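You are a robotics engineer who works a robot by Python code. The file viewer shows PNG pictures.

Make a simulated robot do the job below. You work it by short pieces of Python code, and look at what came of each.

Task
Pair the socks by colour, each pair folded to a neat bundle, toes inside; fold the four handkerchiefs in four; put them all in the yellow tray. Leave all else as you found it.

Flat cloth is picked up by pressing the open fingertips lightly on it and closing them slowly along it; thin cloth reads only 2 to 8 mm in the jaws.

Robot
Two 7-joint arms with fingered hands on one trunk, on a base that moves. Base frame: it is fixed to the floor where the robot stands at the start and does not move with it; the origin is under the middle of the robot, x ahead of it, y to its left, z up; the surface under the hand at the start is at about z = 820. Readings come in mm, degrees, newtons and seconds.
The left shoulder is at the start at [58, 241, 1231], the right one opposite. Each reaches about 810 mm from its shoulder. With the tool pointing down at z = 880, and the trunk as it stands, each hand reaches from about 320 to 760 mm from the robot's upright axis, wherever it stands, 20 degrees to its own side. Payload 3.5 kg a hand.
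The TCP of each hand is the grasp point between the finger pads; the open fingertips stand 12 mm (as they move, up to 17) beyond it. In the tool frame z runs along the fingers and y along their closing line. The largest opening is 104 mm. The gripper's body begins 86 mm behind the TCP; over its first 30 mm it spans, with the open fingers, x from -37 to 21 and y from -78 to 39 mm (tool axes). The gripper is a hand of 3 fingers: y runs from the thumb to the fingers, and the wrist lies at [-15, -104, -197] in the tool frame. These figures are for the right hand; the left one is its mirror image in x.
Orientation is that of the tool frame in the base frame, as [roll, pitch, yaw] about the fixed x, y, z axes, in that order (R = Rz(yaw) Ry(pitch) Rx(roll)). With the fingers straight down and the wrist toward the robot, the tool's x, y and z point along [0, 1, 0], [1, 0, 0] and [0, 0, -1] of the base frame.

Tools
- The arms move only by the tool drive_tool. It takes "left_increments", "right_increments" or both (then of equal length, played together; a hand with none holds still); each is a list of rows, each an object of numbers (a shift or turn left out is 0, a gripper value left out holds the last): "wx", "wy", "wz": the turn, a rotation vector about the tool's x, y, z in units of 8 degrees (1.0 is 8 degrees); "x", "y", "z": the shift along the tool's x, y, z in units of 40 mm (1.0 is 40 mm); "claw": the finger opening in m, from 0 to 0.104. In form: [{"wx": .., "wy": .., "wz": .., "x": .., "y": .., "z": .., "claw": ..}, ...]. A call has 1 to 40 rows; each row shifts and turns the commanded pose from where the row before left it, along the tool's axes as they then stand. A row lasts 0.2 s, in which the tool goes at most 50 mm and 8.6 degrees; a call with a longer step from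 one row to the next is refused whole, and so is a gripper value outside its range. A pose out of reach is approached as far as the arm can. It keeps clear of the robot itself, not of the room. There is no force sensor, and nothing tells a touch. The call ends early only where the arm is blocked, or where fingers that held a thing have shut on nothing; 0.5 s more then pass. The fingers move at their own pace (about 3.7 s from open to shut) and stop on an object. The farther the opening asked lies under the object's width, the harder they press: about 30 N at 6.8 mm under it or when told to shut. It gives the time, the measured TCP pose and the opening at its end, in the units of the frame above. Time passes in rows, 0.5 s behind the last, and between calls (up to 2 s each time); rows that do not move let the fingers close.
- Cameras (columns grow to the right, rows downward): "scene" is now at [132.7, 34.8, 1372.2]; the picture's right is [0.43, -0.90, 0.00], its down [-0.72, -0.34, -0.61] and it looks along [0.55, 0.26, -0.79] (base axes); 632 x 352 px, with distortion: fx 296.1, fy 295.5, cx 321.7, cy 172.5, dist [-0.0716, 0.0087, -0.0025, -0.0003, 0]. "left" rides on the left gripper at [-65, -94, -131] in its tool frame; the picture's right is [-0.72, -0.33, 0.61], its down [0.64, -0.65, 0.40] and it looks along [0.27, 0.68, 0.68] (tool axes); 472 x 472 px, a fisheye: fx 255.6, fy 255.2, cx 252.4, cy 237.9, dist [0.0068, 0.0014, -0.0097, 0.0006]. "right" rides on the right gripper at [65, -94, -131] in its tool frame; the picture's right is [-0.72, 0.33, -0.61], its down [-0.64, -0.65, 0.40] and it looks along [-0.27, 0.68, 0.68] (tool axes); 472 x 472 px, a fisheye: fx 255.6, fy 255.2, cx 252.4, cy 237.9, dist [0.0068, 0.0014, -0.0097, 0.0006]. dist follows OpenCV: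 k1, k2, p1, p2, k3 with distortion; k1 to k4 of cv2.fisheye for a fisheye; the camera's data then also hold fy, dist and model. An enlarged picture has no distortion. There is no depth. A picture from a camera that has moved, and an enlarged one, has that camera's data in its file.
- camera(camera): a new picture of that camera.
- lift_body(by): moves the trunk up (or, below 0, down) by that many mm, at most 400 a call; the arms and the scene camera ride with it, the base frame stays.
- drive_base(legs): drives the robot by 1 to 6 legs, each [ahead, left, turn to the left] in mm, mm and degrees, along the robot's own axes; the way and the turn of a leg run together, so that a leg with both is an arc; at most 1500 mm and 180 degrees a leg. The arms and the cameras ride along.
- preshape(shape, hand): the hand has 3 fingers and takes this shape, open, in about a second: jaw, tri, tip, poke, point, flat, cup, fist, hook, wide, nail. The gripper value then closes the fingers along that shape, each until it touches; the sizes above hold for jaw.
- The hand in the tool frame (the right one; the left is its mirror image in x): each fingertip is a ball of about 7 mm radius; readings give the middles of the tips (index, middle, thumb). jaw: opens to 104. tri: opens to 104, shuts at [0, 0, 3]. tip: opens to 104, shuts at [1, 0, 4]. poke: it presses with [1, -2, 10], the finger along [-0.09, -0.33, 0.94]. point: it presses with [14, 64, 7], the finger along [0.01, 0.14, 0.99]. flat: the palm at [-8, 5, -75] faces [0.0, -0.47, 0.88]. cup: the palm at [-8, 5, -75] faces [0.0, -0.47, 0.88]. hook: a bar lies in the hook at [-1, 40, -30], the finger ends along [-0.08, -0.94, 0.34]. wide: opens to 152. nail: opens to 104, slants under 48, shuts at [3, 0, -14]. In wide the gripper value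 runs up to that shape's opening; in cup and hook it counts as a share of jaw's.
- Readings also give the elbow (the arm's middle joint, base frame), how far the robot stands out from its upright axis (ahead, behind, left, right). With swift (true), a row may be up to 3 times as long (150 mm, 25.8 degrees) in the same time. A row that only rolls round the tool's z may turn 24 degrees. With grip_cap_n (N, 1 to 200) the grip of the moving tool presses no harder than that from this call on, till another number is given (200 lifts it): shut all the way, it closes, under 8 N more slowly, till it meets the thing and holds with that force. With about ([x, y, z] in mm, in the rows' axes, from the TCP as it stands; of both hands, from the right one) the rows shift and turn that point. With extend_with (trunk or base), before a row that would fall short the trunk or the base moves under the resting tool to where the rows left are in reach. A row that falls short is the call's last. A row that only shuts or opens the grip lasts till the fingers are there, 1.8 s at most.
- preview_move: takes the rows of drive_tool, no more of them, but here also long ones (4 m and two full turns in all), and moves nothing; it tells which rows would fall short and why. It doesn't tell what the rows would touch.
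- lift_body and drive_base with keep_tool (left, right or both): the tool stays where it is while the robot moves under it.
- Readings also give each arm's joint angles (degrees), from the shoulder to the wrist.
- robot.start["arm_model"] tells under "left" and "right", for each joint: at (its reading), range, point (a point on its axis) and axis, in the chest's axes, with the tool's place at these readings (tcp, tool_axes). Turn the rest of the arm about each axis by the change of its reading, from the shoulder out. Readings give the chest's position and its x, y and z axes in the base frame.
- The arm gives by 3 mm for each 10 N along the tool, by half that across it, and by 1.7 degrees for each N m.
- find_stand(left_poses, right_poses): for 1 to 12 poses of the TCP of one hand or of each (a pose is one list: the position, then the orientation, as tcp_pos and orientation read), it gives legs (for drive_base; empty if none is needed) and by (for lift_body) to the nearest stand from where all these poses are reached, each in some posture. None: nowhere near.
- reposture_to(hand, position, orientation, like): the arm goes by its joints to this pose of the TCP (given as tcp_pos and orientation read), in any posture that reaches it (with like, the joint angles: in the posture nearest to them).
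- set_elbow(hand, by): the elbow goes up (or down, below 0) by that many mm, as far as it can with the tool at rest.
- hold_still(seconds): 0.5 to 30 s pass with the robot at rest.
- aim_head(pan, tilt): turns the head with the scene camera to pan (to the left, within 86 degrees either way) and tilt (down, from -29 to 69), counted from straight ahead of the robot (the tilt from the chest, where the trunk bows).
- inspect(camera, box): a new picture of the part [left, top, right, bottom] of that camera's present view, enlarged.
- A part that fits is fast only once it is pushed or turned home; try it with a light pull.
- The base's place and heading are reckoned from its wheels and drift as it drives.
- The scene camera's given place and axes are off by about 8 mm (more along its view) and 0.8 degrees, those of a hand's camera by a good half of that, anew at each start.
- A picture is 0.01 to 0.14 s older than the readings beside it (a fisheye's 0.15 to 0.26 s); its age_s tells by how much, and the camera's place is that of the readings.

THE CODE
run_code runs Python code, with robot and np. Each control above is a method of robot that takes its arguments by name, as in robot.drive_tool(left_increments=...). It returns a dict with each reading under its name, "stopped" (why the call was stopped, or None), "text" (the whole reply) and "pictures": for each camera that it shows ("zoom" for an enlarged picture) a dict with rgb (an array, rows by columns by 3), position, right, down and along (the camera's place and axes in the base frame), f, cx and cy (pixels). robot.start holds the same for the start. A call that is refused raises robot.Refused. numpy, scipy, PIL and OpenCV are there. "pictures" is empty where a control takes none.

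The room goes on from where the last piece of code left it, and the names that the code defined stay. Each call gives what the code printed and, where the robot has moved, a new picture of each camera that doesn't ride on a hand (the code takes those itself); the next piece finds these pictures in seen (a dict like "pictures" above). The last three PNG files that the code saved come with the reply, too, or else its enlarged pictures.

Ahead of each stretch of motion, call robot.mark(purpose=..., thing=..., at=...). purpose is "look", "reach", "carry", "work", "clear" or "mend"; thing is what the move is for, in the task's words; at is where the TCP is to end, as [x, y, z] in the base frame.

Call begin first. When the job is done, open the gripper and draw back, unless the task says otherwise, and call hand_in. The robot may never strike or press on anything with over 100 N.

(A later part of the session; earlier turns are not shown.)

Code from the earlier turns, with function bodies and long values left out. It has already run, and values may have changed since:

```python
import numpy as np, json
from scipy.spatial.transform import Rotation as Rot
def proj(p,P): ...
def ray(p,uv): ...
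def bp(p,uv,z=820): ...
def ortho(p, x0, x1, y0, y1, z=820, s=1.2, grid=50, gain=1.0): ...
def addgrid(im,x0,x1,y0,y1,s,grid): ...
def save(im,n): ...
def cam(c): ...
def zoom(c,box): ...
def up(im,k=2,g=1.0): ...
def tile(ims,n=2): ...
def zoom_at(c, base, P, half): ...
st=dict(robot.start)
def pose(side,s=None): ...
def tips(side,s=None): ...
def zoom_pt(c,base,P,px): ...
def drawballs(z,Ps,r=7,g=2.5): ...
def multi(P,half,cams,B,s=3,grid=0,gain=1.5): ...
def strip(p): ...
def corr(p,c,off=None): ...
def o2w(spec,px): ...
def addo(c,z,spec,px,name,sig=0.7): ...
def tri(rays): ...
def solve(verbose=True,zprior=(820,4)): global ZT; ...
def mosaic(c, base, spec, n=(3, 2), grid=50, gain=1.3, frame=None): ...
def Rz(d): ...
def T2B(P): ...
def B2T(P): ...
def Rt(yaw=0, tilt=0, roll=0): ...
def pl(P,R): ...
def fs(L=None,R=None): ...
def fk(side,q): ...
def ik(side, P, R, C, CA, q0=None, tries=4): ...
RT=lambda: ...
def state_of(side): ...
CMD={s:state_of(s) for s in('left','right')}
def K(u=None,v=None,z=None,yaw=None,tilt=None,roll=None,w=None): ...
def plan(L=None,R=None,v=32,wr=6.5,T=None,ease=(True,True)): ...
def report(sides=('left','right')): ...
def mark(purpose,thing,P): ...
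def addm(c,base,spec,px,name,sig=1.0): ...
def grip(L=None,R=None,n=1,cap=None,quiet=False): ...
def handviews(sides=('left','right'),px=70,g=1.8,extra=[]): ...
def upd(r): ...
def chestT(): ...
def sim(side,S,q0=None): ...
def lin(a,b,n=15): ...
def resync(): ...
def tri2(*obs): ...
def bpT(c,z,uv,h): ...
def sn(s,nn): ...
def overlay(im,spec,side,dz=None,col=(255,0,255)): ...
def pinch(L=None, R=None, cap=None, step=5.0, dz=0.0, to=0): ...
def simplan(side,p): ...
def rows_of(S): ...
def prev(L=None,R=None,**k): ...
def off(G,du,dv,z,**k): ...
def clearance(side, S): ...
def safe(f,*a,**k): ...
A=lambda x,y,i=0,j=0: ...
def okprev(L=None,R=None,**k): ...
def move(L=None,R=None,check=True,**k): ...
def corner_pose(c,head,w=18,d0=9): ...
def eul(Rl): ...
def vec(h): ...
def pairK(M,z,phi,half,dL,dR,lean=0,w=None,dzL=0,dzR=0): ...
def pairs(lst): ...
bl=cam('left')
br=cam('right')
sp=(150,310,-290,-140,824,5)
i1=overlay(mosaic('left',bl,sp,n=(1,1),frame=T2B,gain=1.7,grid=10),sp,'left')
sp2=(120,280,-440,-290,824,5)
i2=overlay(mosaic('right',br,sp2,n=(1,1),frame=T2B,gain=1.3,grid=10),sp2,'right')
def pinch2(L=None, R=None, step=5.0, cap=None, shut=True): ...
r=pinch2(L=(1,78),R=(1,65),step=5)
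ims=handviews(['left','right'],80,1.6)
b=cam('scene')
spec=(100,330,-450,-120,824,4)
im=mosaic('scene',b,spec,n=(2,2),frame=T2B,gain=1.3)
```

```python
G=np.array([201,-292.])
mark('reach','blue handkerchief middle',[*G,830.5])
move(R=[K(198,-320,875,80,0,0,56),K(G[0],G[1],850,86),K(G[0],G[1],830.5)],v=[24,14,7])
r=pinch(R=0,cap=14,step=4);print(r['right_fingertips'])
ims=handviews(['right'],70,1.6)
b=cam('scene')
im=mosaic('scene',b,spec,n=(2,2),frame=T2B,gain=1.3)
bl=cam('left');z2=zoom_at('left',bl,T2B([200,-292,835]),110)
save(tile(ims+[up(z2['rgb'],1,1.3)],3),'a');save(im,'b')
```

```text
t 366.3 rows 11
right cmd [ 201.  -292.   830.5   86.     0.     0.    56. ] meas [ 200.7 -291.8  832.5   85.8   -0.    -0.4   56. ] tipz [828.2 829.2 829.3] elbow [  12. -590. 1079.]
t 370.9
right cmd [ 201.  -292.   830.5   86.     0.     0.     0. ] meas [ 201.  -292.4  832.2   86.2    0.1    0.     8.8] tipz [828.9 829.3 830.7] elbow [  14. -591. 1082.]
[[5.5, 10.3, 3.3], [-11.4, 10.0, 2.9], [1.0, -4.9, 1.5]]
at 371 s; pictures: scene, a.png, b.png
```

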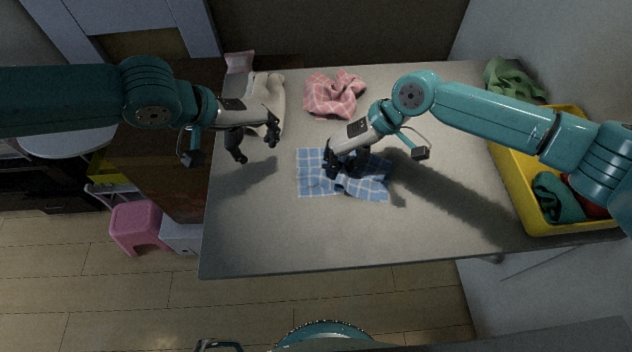

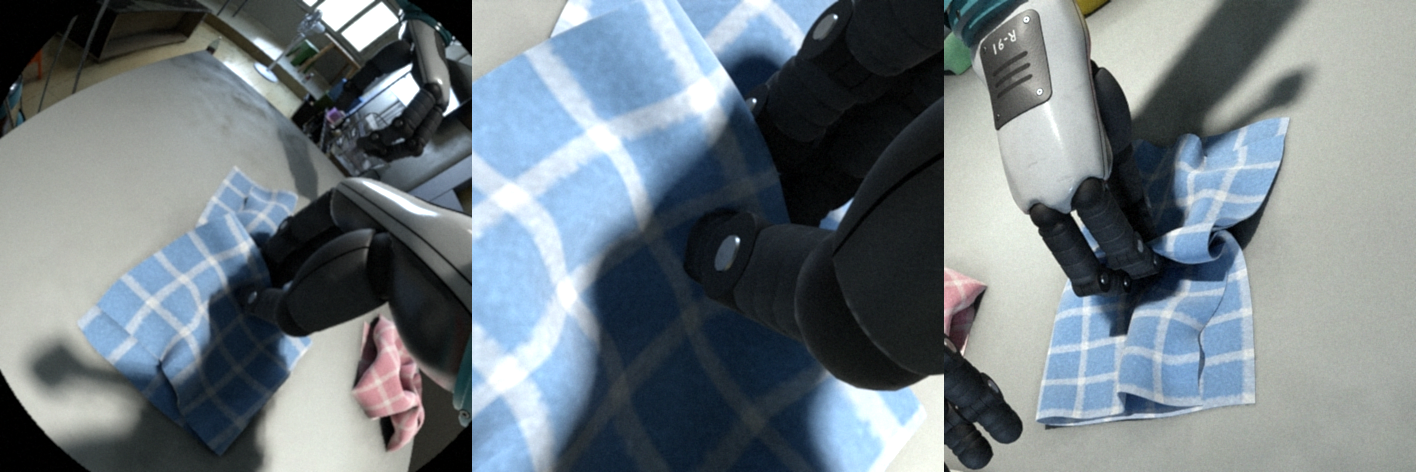

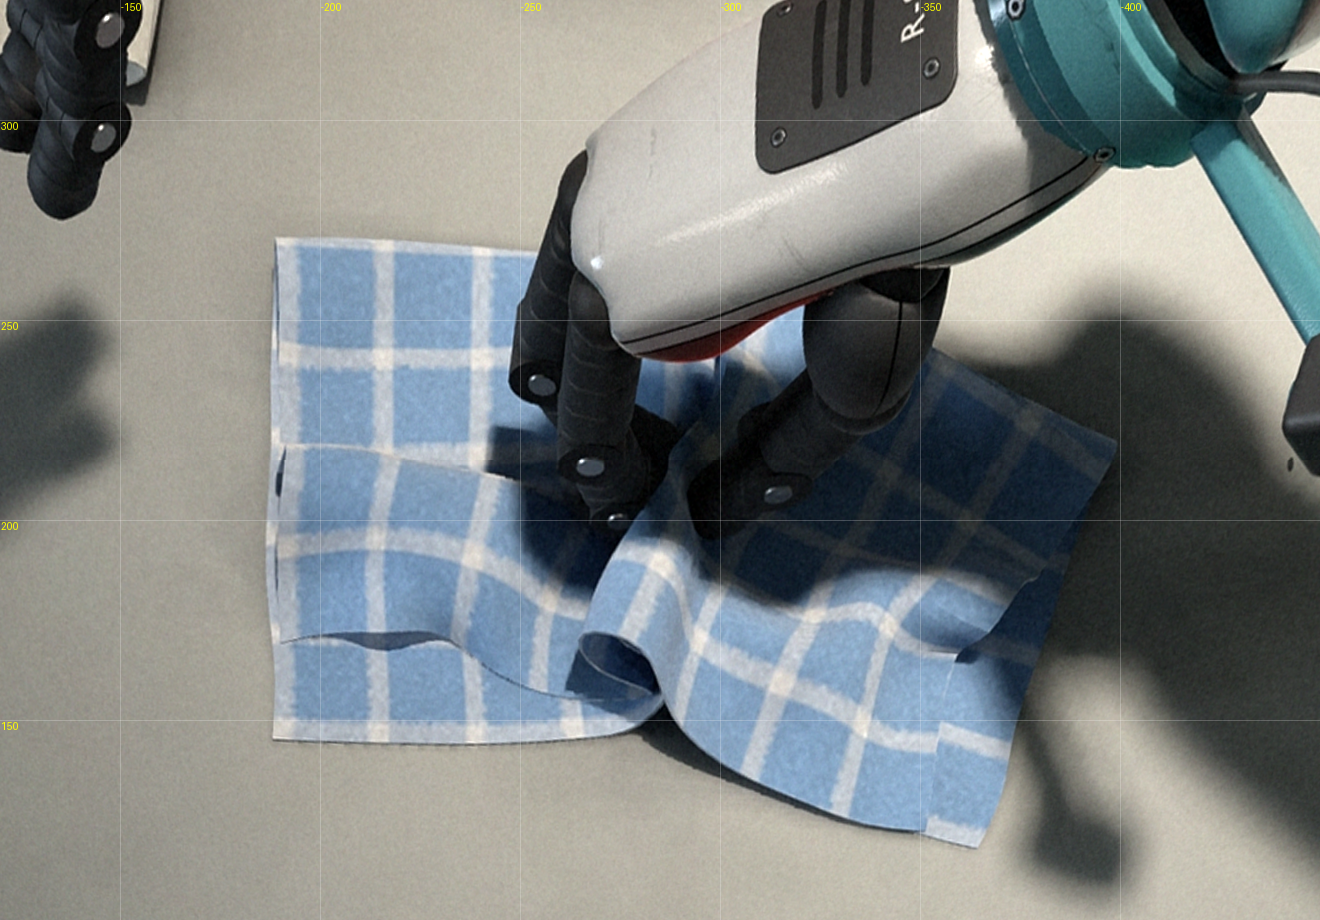

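```python
mark('work','blue handkerchief second fold',[215,-340,950])
move(R=[K(201,-293,875),K(205,-305,925,80),K(215,-340,950,66)],v=[10,16,18])
ims=handviews(['right'],90,1.6)
b=cam('scene');z=zoom_at('scene',b,T2B([215,-340,900]),120)
bl=cam('left');z2=zoom_at('left',bl,T2B([215,-340,900]),130)
save(tile(ims+[up(z2['rgb'],1,1.5)],3),'a');save(up(z['rgb'],2,1.4),'b')
```

```text
t 373.7 rows 12
right cmd [ 215. -340.  950.   66.    0.    0.    0.] meas [ 214.6 -339.8  949.7   66.1   -0.    -0.1    7. ] tipz [946.4 946.3 948.6] elbow [  -1. -649. 1138.]
at 374 s; pictures: scene, a.png, b.png
```

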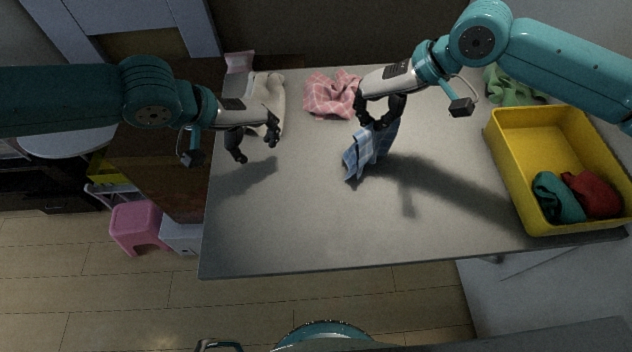

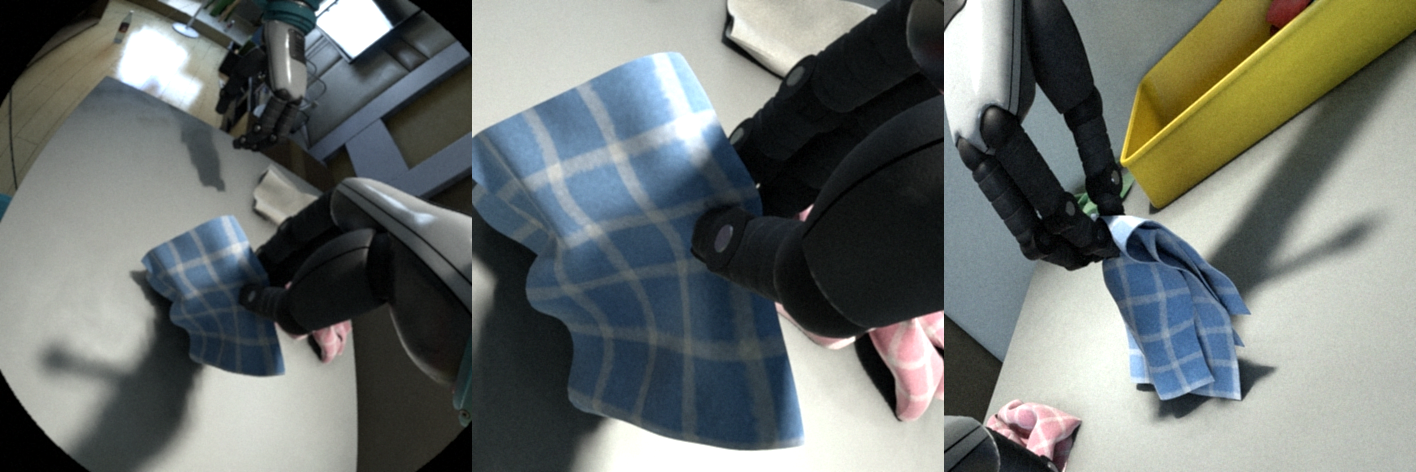

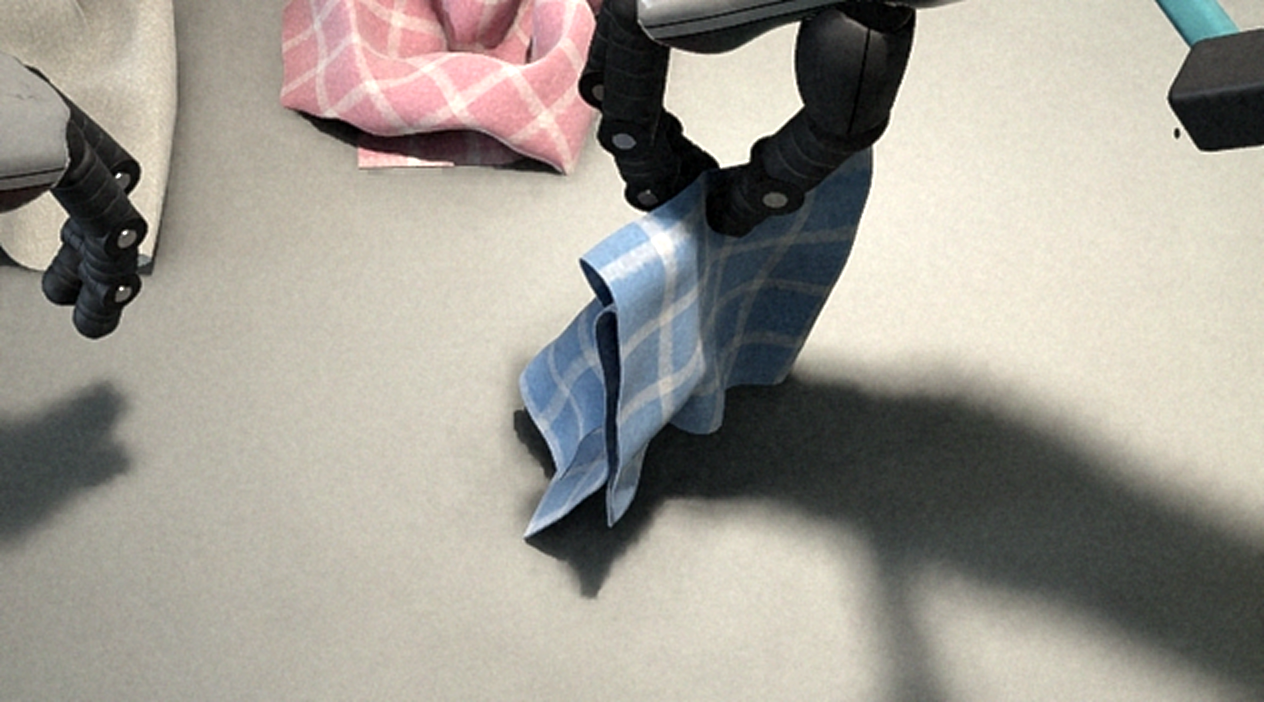

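```python
kd=[K(225,-420,970,25),K(228,-510,975,-35,-10),K(222,-600,955,-80,-20),K(220,-690,915,-90,-30),K(220,-745,870,-90,-35),K(220,-750,842,-90,-35)]
prev(R=kd,v=30)
print(clearance('right',plan(R=kd)['right'][1]))
ka=[K(270,-480,1000,35),K(320,-650,1005,5),K(320,-750,990,0),K(285,-755,955,0,10),K(205,-755,890,0,10),K(178,-755,845,0,10)]
prev(R=ka,v=30)
print(clearance('right',plan(R=ka)['right'][1]))
```

```text
31 rows ['every row is in reach']
right max err 0.4 elbow v min -711.0 end [ -53. -689. 1126.] q [ 58.  56. -53.  48.  70. -78.  77.]
-848
23 rows ['every row is in reach']
right max err 0.5 elbow v min -753.0 end [-178. -752. 1194.] q [ 40.  86. -72.  88.  67.  -5.  22.]
-832
at 374 s; pictures: scene
```

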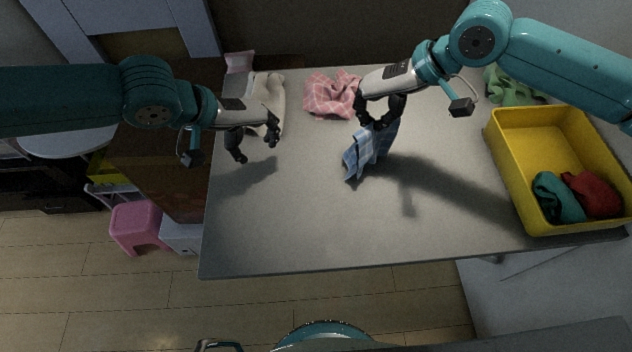

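```python
kd=[K(220,-420,968,20),K(222,-510,975,-40,-8),K(221,-595,970,-85,-20),K(221,-655,952,-90,-25),K(221,-700,917,-90,-25),K(221,-735,880,-90,-25)]
print(clearance('right',plan(R=kd)['right'][1]))
mark('carry','blue handkerchief',[221,-745,843])
move(R=kd,v=[30,30,28,22,16,14],wr=7.5)
ims=handviews(['right'],90,1.6)
b=cam('scene');z=zoom_at('scene',b,T2B([220,-700,860]),130)
save(tile(ims,2),'a');save(up(z['rgb'],2,1.4),'b')
```

```text
-819
t 381.3 rows 34
right cmd [ 221. -735.  880.  -90.  -25.    0.    0.] meas [ 220.7 -735.7  879.8  -89.7  -24.9    0.1    6.8] tipz [874.3 873.3 881.7] elbow [ -71. -706. 1141.]
at 381 s; pictures: scene, a.png, b.png
```

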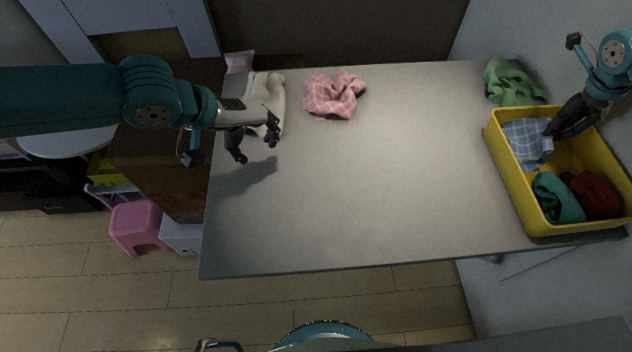

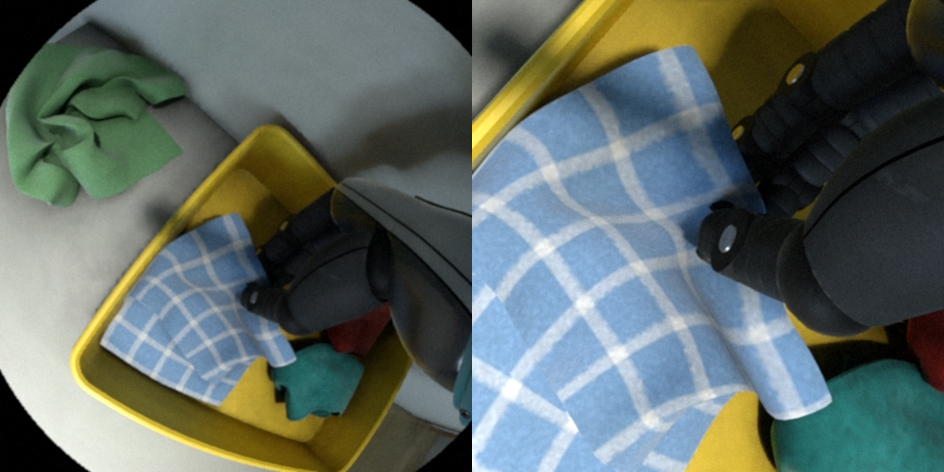

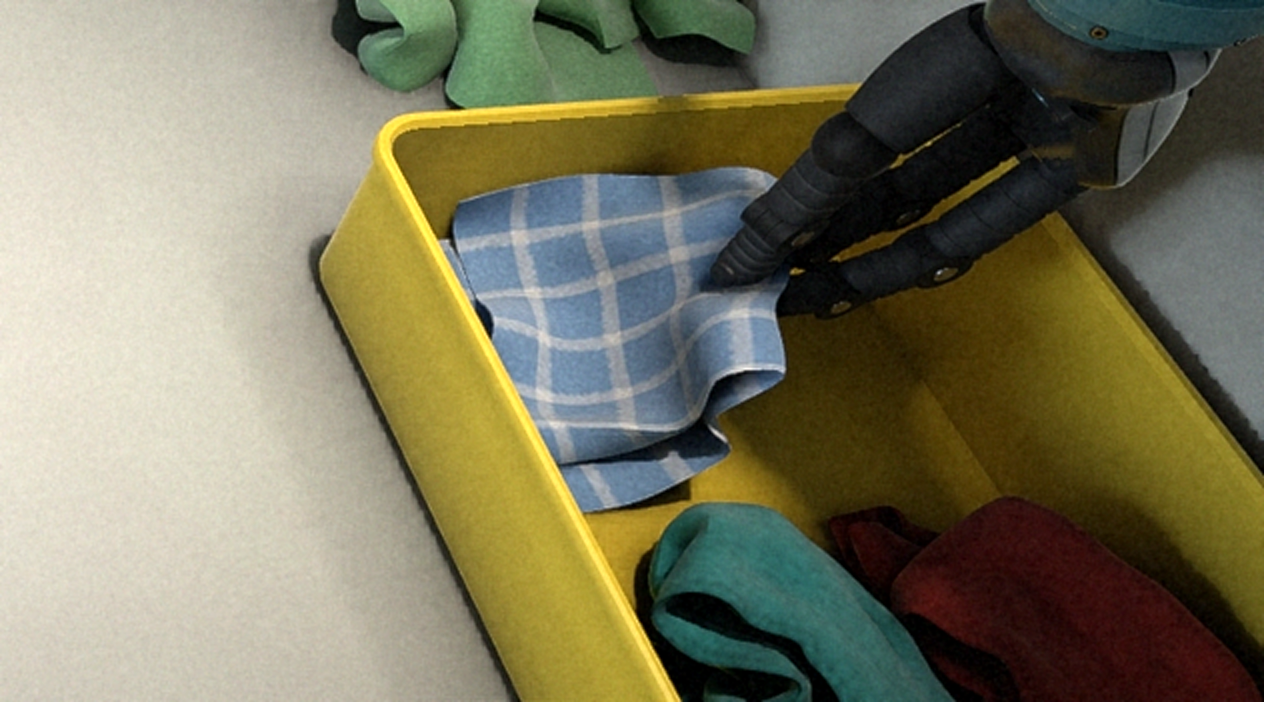

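```python
kd=[K(216,-752,862,-90,-24),K(215,-757,843,-90,-22)]
print(clearance('right',plan(R=kd)['right'][1]))
move(R=kd,v=[10,8])
ims=handviews(['right'],90,1.6)
b=cam('scene');z=zoom_at('scene',b,T2B([220,-700,840]),130)
br=cam('right');sp=(120,310,-850,-620,828,4)
i2=overlay(mosaic('right',br,sp,n=(2,2),frame=T2B,gain=1.5,grid=50),sp,'right')
save(tile(ims,2),'a');save(up(z['rgb'],2,1.4),'b');save(i2,'c')
```

```text
-837
t 382.9 rows 7
right cmd [ 215. -757.  843.  -90.  -22.    0.    0.] meas [ 215.3 -757.4  842.6  -89.7  -22.1    0.     6.8] tipz [837.4 836.4 844.2] elbow [ -71. -701. 1128.]
at 383 s; pictures: scene, a.png, b.png, c.png
```

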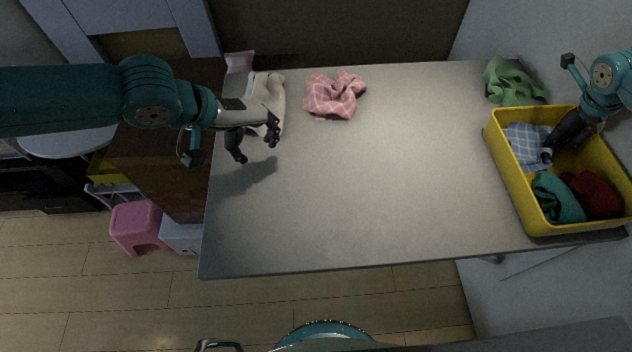

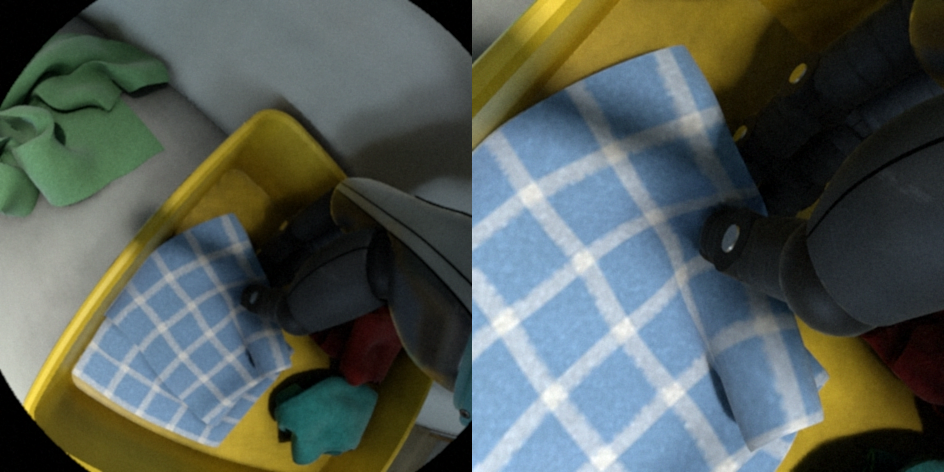

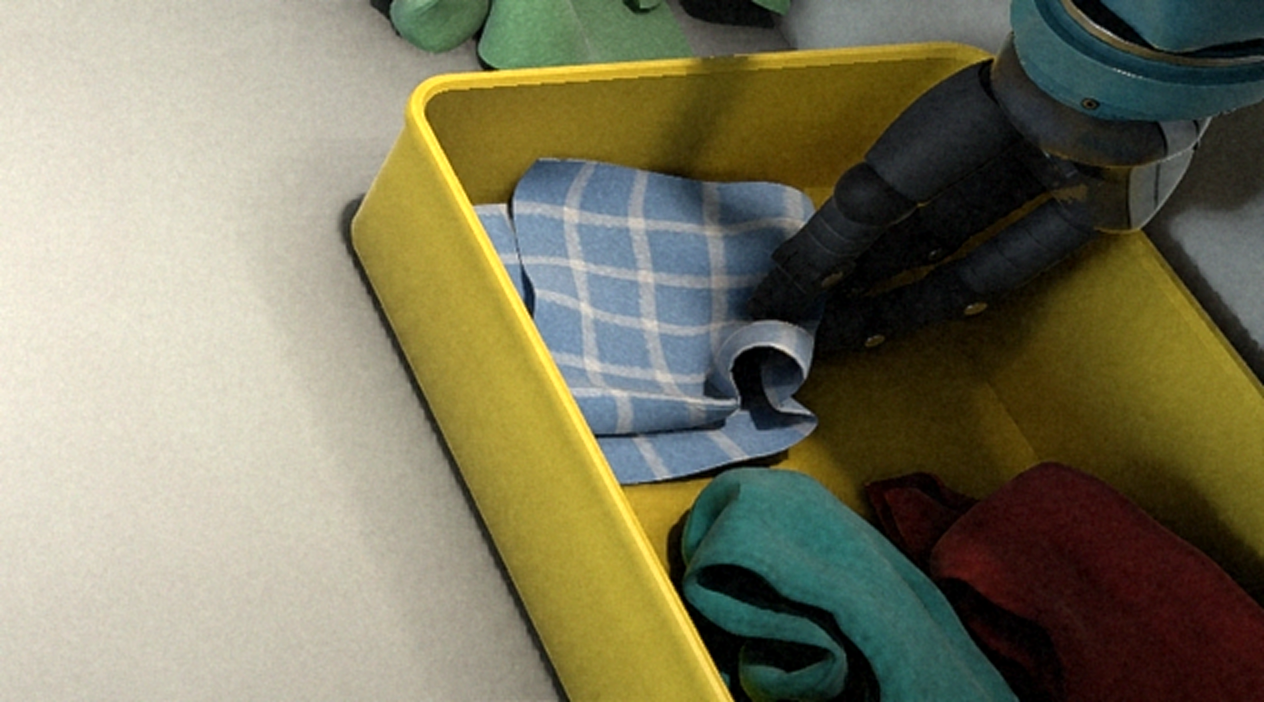

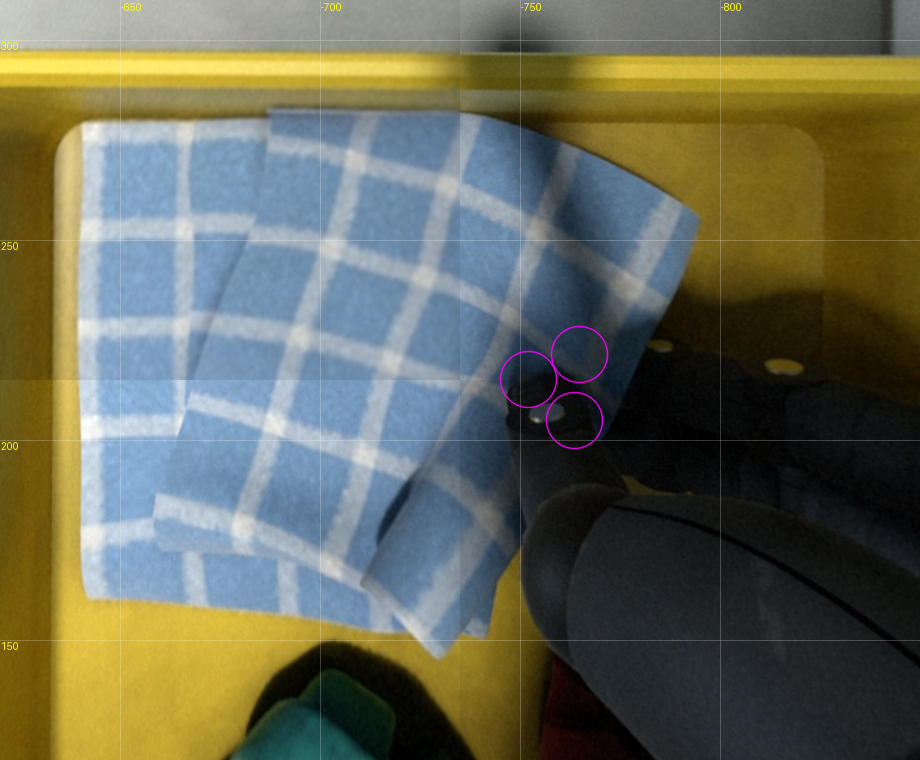

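```python
kd=[K(215,-750,853,-84,-28),K(214,-733,850,-75,-32)]
print(clearance('right',plan(R=kd)['right'][1]))
mark('work','blue handkerchief',[214,-733,850])
move(R=kd,v=[7,7],wr=4)
b=cam('scene');z=zoom_at('scene',b,T2B([220,-700,840]),130)
br=cam('right')
i2=overlay(mosaic('right',br,sp,n=(2,2),frame=T2B,gain=1.5,grid=50),sp,'right')
save(up(z['rgb'],2,1.4),'b');save(i2,'c')
```

```text
-837
t 385.1 rows 6
right cmd [ 214. -733.  850.  -75.  -32.    0.    0.] meas [ 214.2 -733.7  850.   -75.   -32.     0.2    7. ] tipz [843.7 842.8 852.5] elbow [ -66. -699. 1129.]
at 385 s; pictures: scene, b.png, c.png
```

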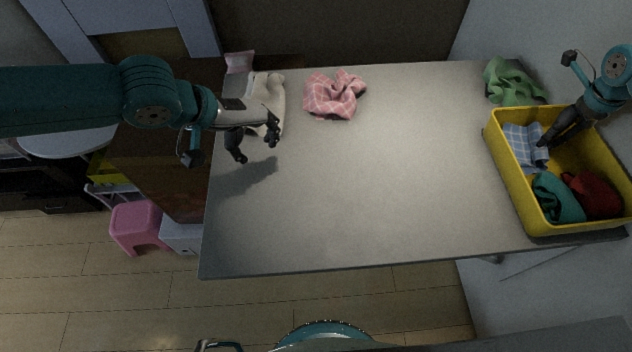

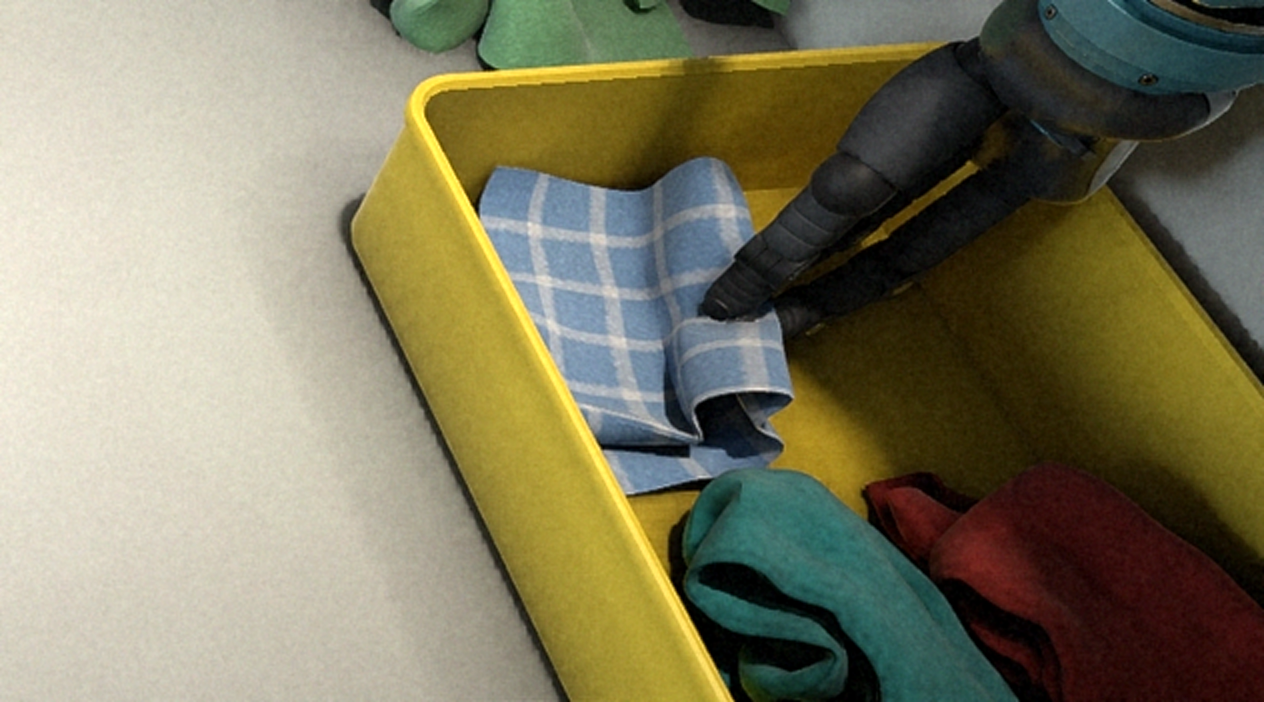

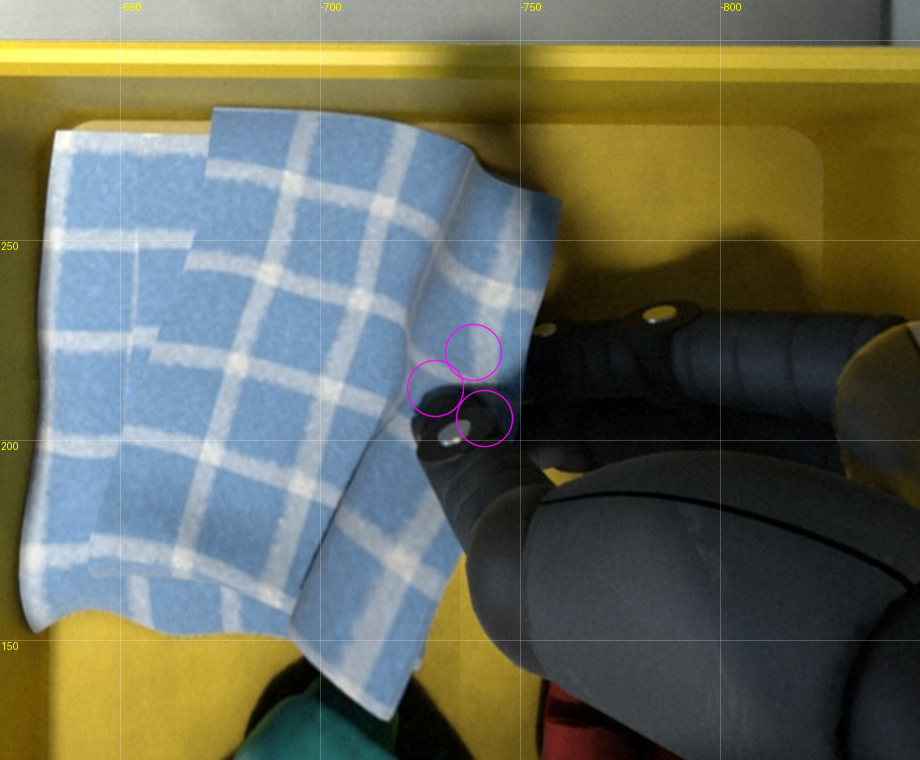

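```python
mark('clear','blue handkerchief',[214,-700,940])
move(R=[K(213,-748,848,-78,-25),K(213,-755,839,-80,-12)],v=[8,6],wr=5)
r=pinch2(R=(1,30),step=6)
kd=[K(213,-744,870,-80,-15),K(215,-715,935,-80,-15)]
move(R=kd,v=[9,20])
b=cam('scene');z=zoom_at('scene',b,T2B([220,-700,840]),130)
br=cam('right')
i2=overlay(mosaic('right',br,sp,n=(2,2),frame=T2B,gain=1.5,grid=50),sp,'right')
save(up(z['rgb'],2,1.4),'b');save(i2,'c')
```

```text
t 386.7 rows 6
right cmd [ 213. -755.  839.  -80.  -12.    0.    0.] meas [ 214.1 -755.2  839.5  -80.1  -12.1    0.2    7. ] tipz [835.7 834.5 838.5] elbow [ -82. -706. 1126.]
t 388.3
right cmd [ 210.4 -740.2  839.   -80.   -12.     0.    30. ] meas [ 211.1 -740.9  840.   -80.   -12.     0.3   32.2] tipz [832.  831.4 842.1] elbow [ -85. -708. 1126.]
t 390.9 rows 9
right cmd [ 215. -715.  935.  -80.  -15.    0.   30.] meas [ 214.5 -715.5  935.2  -80.   -15.     0.2   31.2] tipz [925.8 925.6 938.5] elbow [ -85. -719. 1159.]
at 391 s; pictures: scene, b.png, c.png
```

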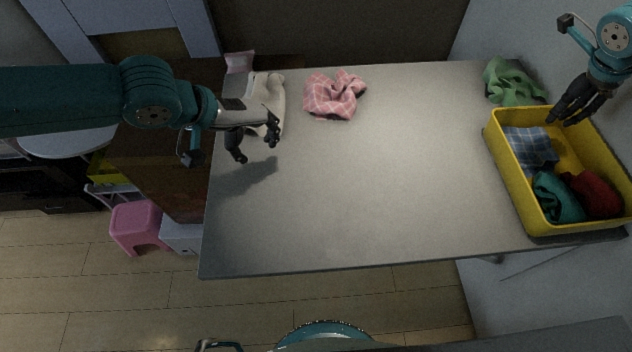

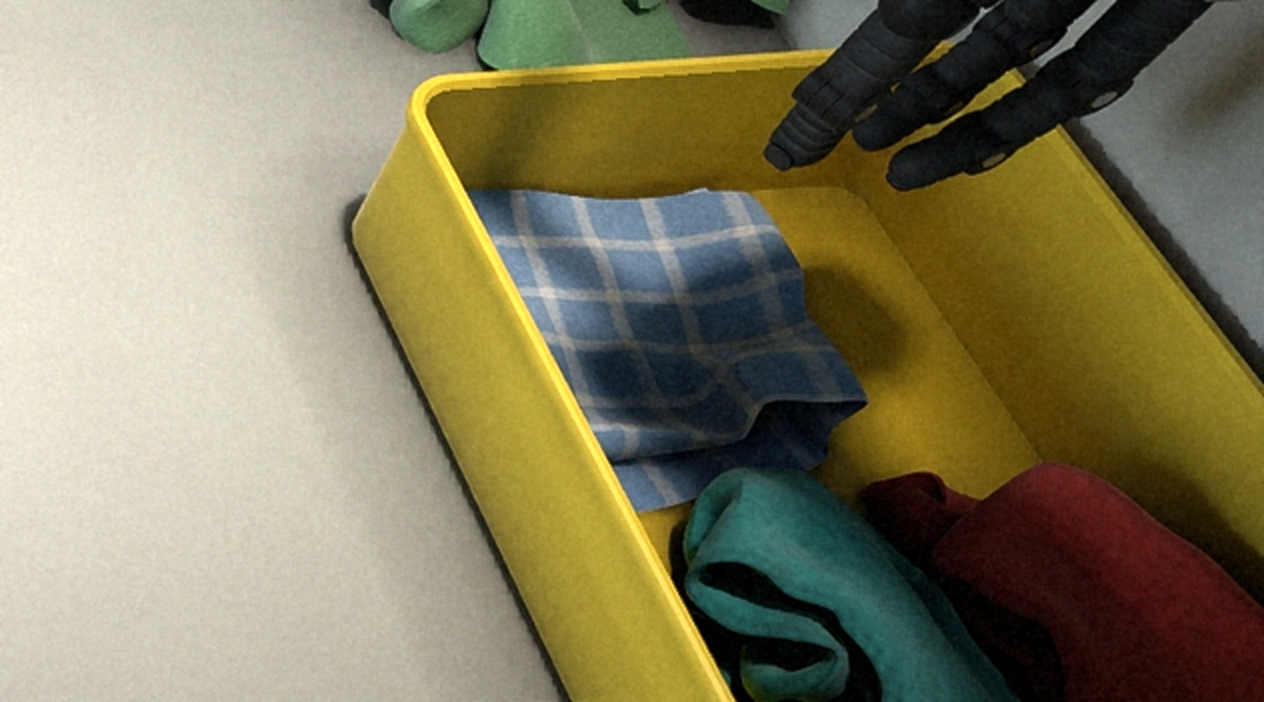

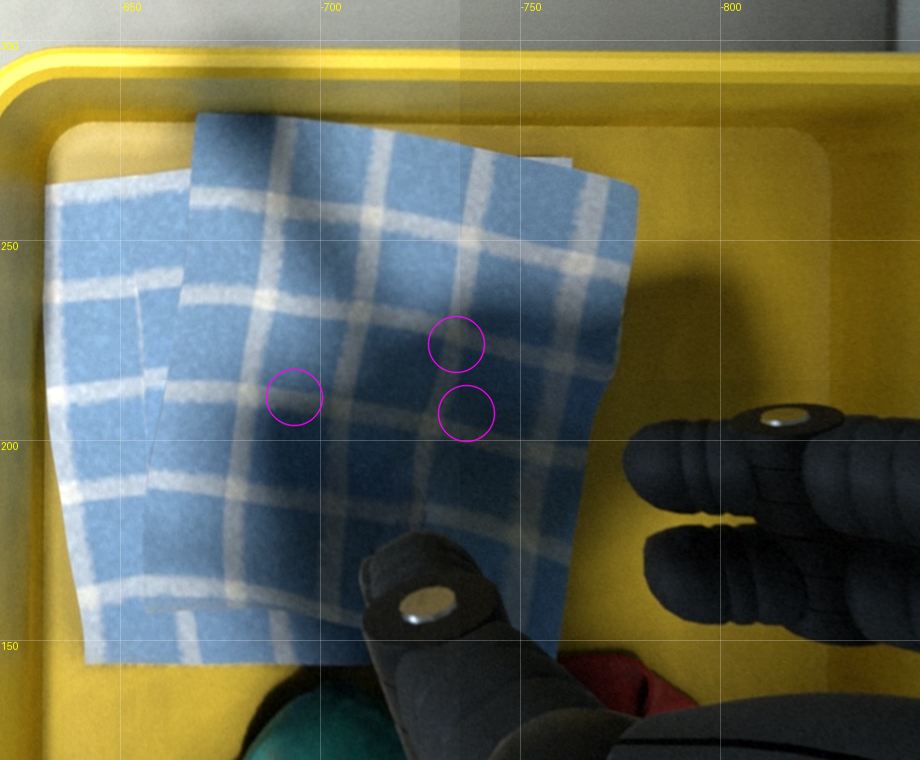

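```python
b=cam('scene')
spec=(290,560,-420,20,824,4)
im=mosaic('scene',b,spec,n=(3,2),frame=T2B,gain=1.3)
save(im,'a')
bl=cam('left');z2=zoom_at('left',bl,T2B([430,-290,835]),110)
z1=zoom_at('scene',b,T2B([430,-290,835]),100)
save(up(z1['rgb'],2,1.3),'b');save(tile([up(bl['rgb'],2,1.2),up(z2['rgb'],2,1.3)],2),'c')
```

```text
at 391 s; pictures: a.png, b.png, c.png
```

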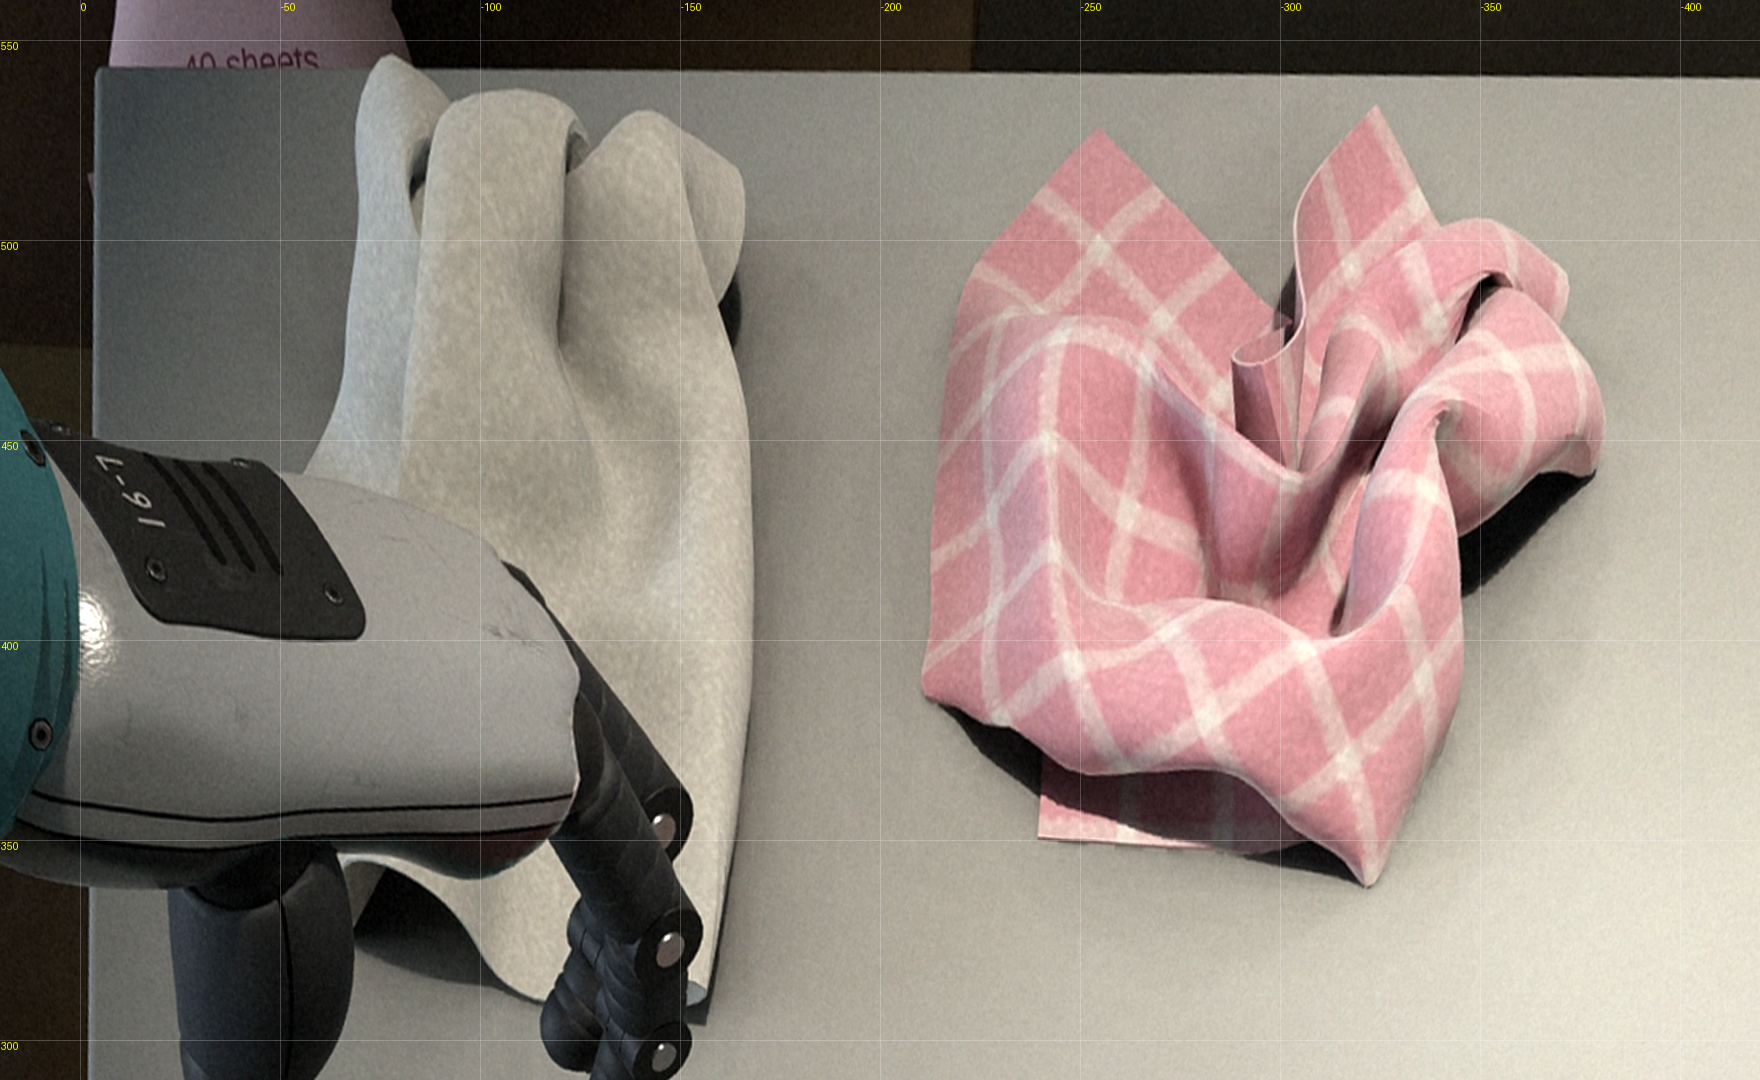

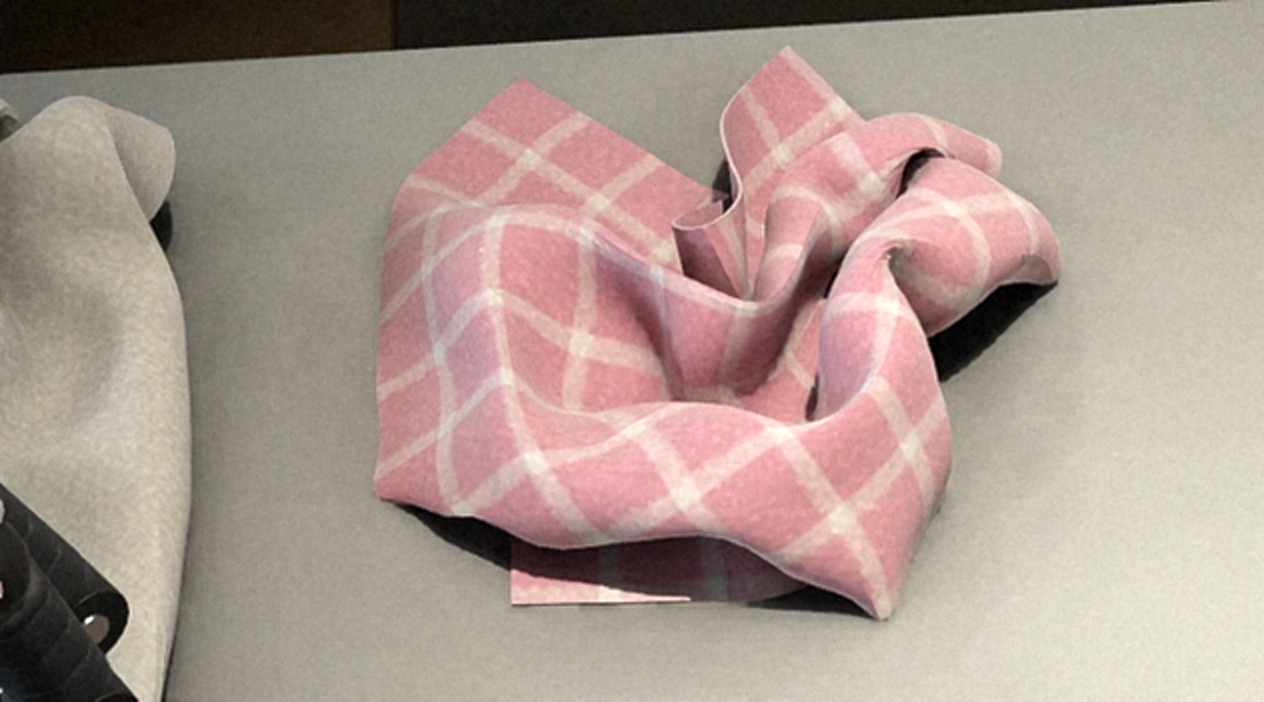

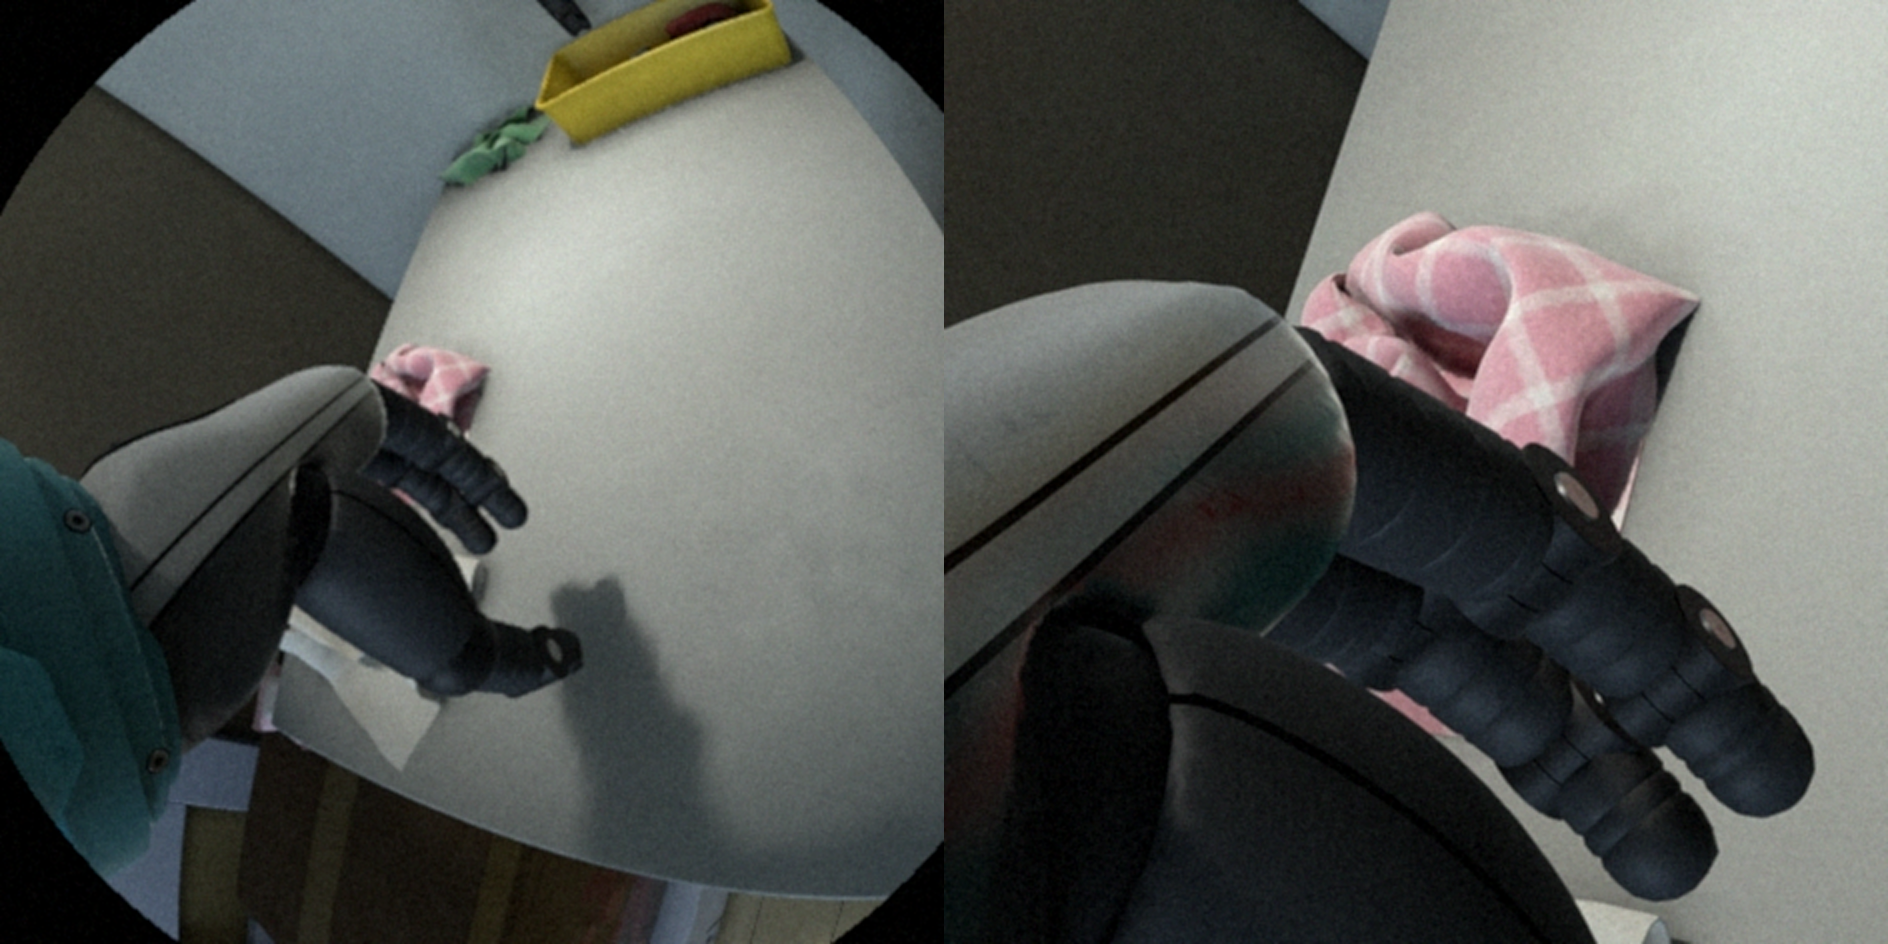

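```python
for n,a,c in [('tip',(885,617),(1698,300)),('x1',(843,520),(1602,292)),('x2',(688,493),(1537,398)),('x3',(783,437),(1515,312))]:
    print(n,tri2(('scene',z1,np.array(a)/2),('left',z2,(np.array(c)-[944,0])/2)))
for P in [(500,-255,830,0),(385,-270,830,-45)]:
    Rm=RT()@Rt(P[3]);o=Rot.from_matrix(Rm).as_euler('xyz',degrees=True)
    print(robot.find_stand(left_poses=[[*T2B(P[:3]),*o]])['text'])
```

```text
tip (array([ 344.4, -324. ,  818. ]), np.float64(0.1))
x1 (array([ 353.8, -314.1,  840.9]), np.float64(0.4))
x2 (array([ 358.2, -279.6,  848.7]), np.float64(0.7))
x3 (array([ 364.7, -301.3,  856.7]), np.float64(0.3))
legs: [[0.0, 0.0, -30.0]]
by: -200.0
legs: [[75.0, -75.0, 0.0]]
by: -100.0
at 391 s; pictures: scene
```

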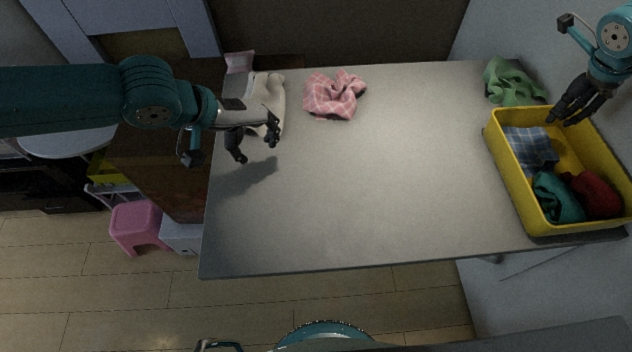

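```python
G=np.array([367,-306.])
kf=[K(240,-620,950,-55,-8,0,52),K(340,-380,915,0,5,0),K(G[0],G[1],875,10,5),K(G[0],G[1],841,10,5)]
mark('reach','pink handkerchief',[*G,841])
move(R=kf,v=[32,38,24,10],wr=7.5)
ims=handviews(['right'],80,1.5)
save(tile(ims,2),'a')
```

```text
t 395.4 rows 21
right cmd [ 367. -306.  841.   10.    5.    0.   52.] meas [ 366.8 -306.6  841.     9.8    4.9   -0.1   51.6] tipz [839.2 839.6 835.8] elbow [  44. -523. 1085.]
at 396 s; pictures: scene, a.png
```

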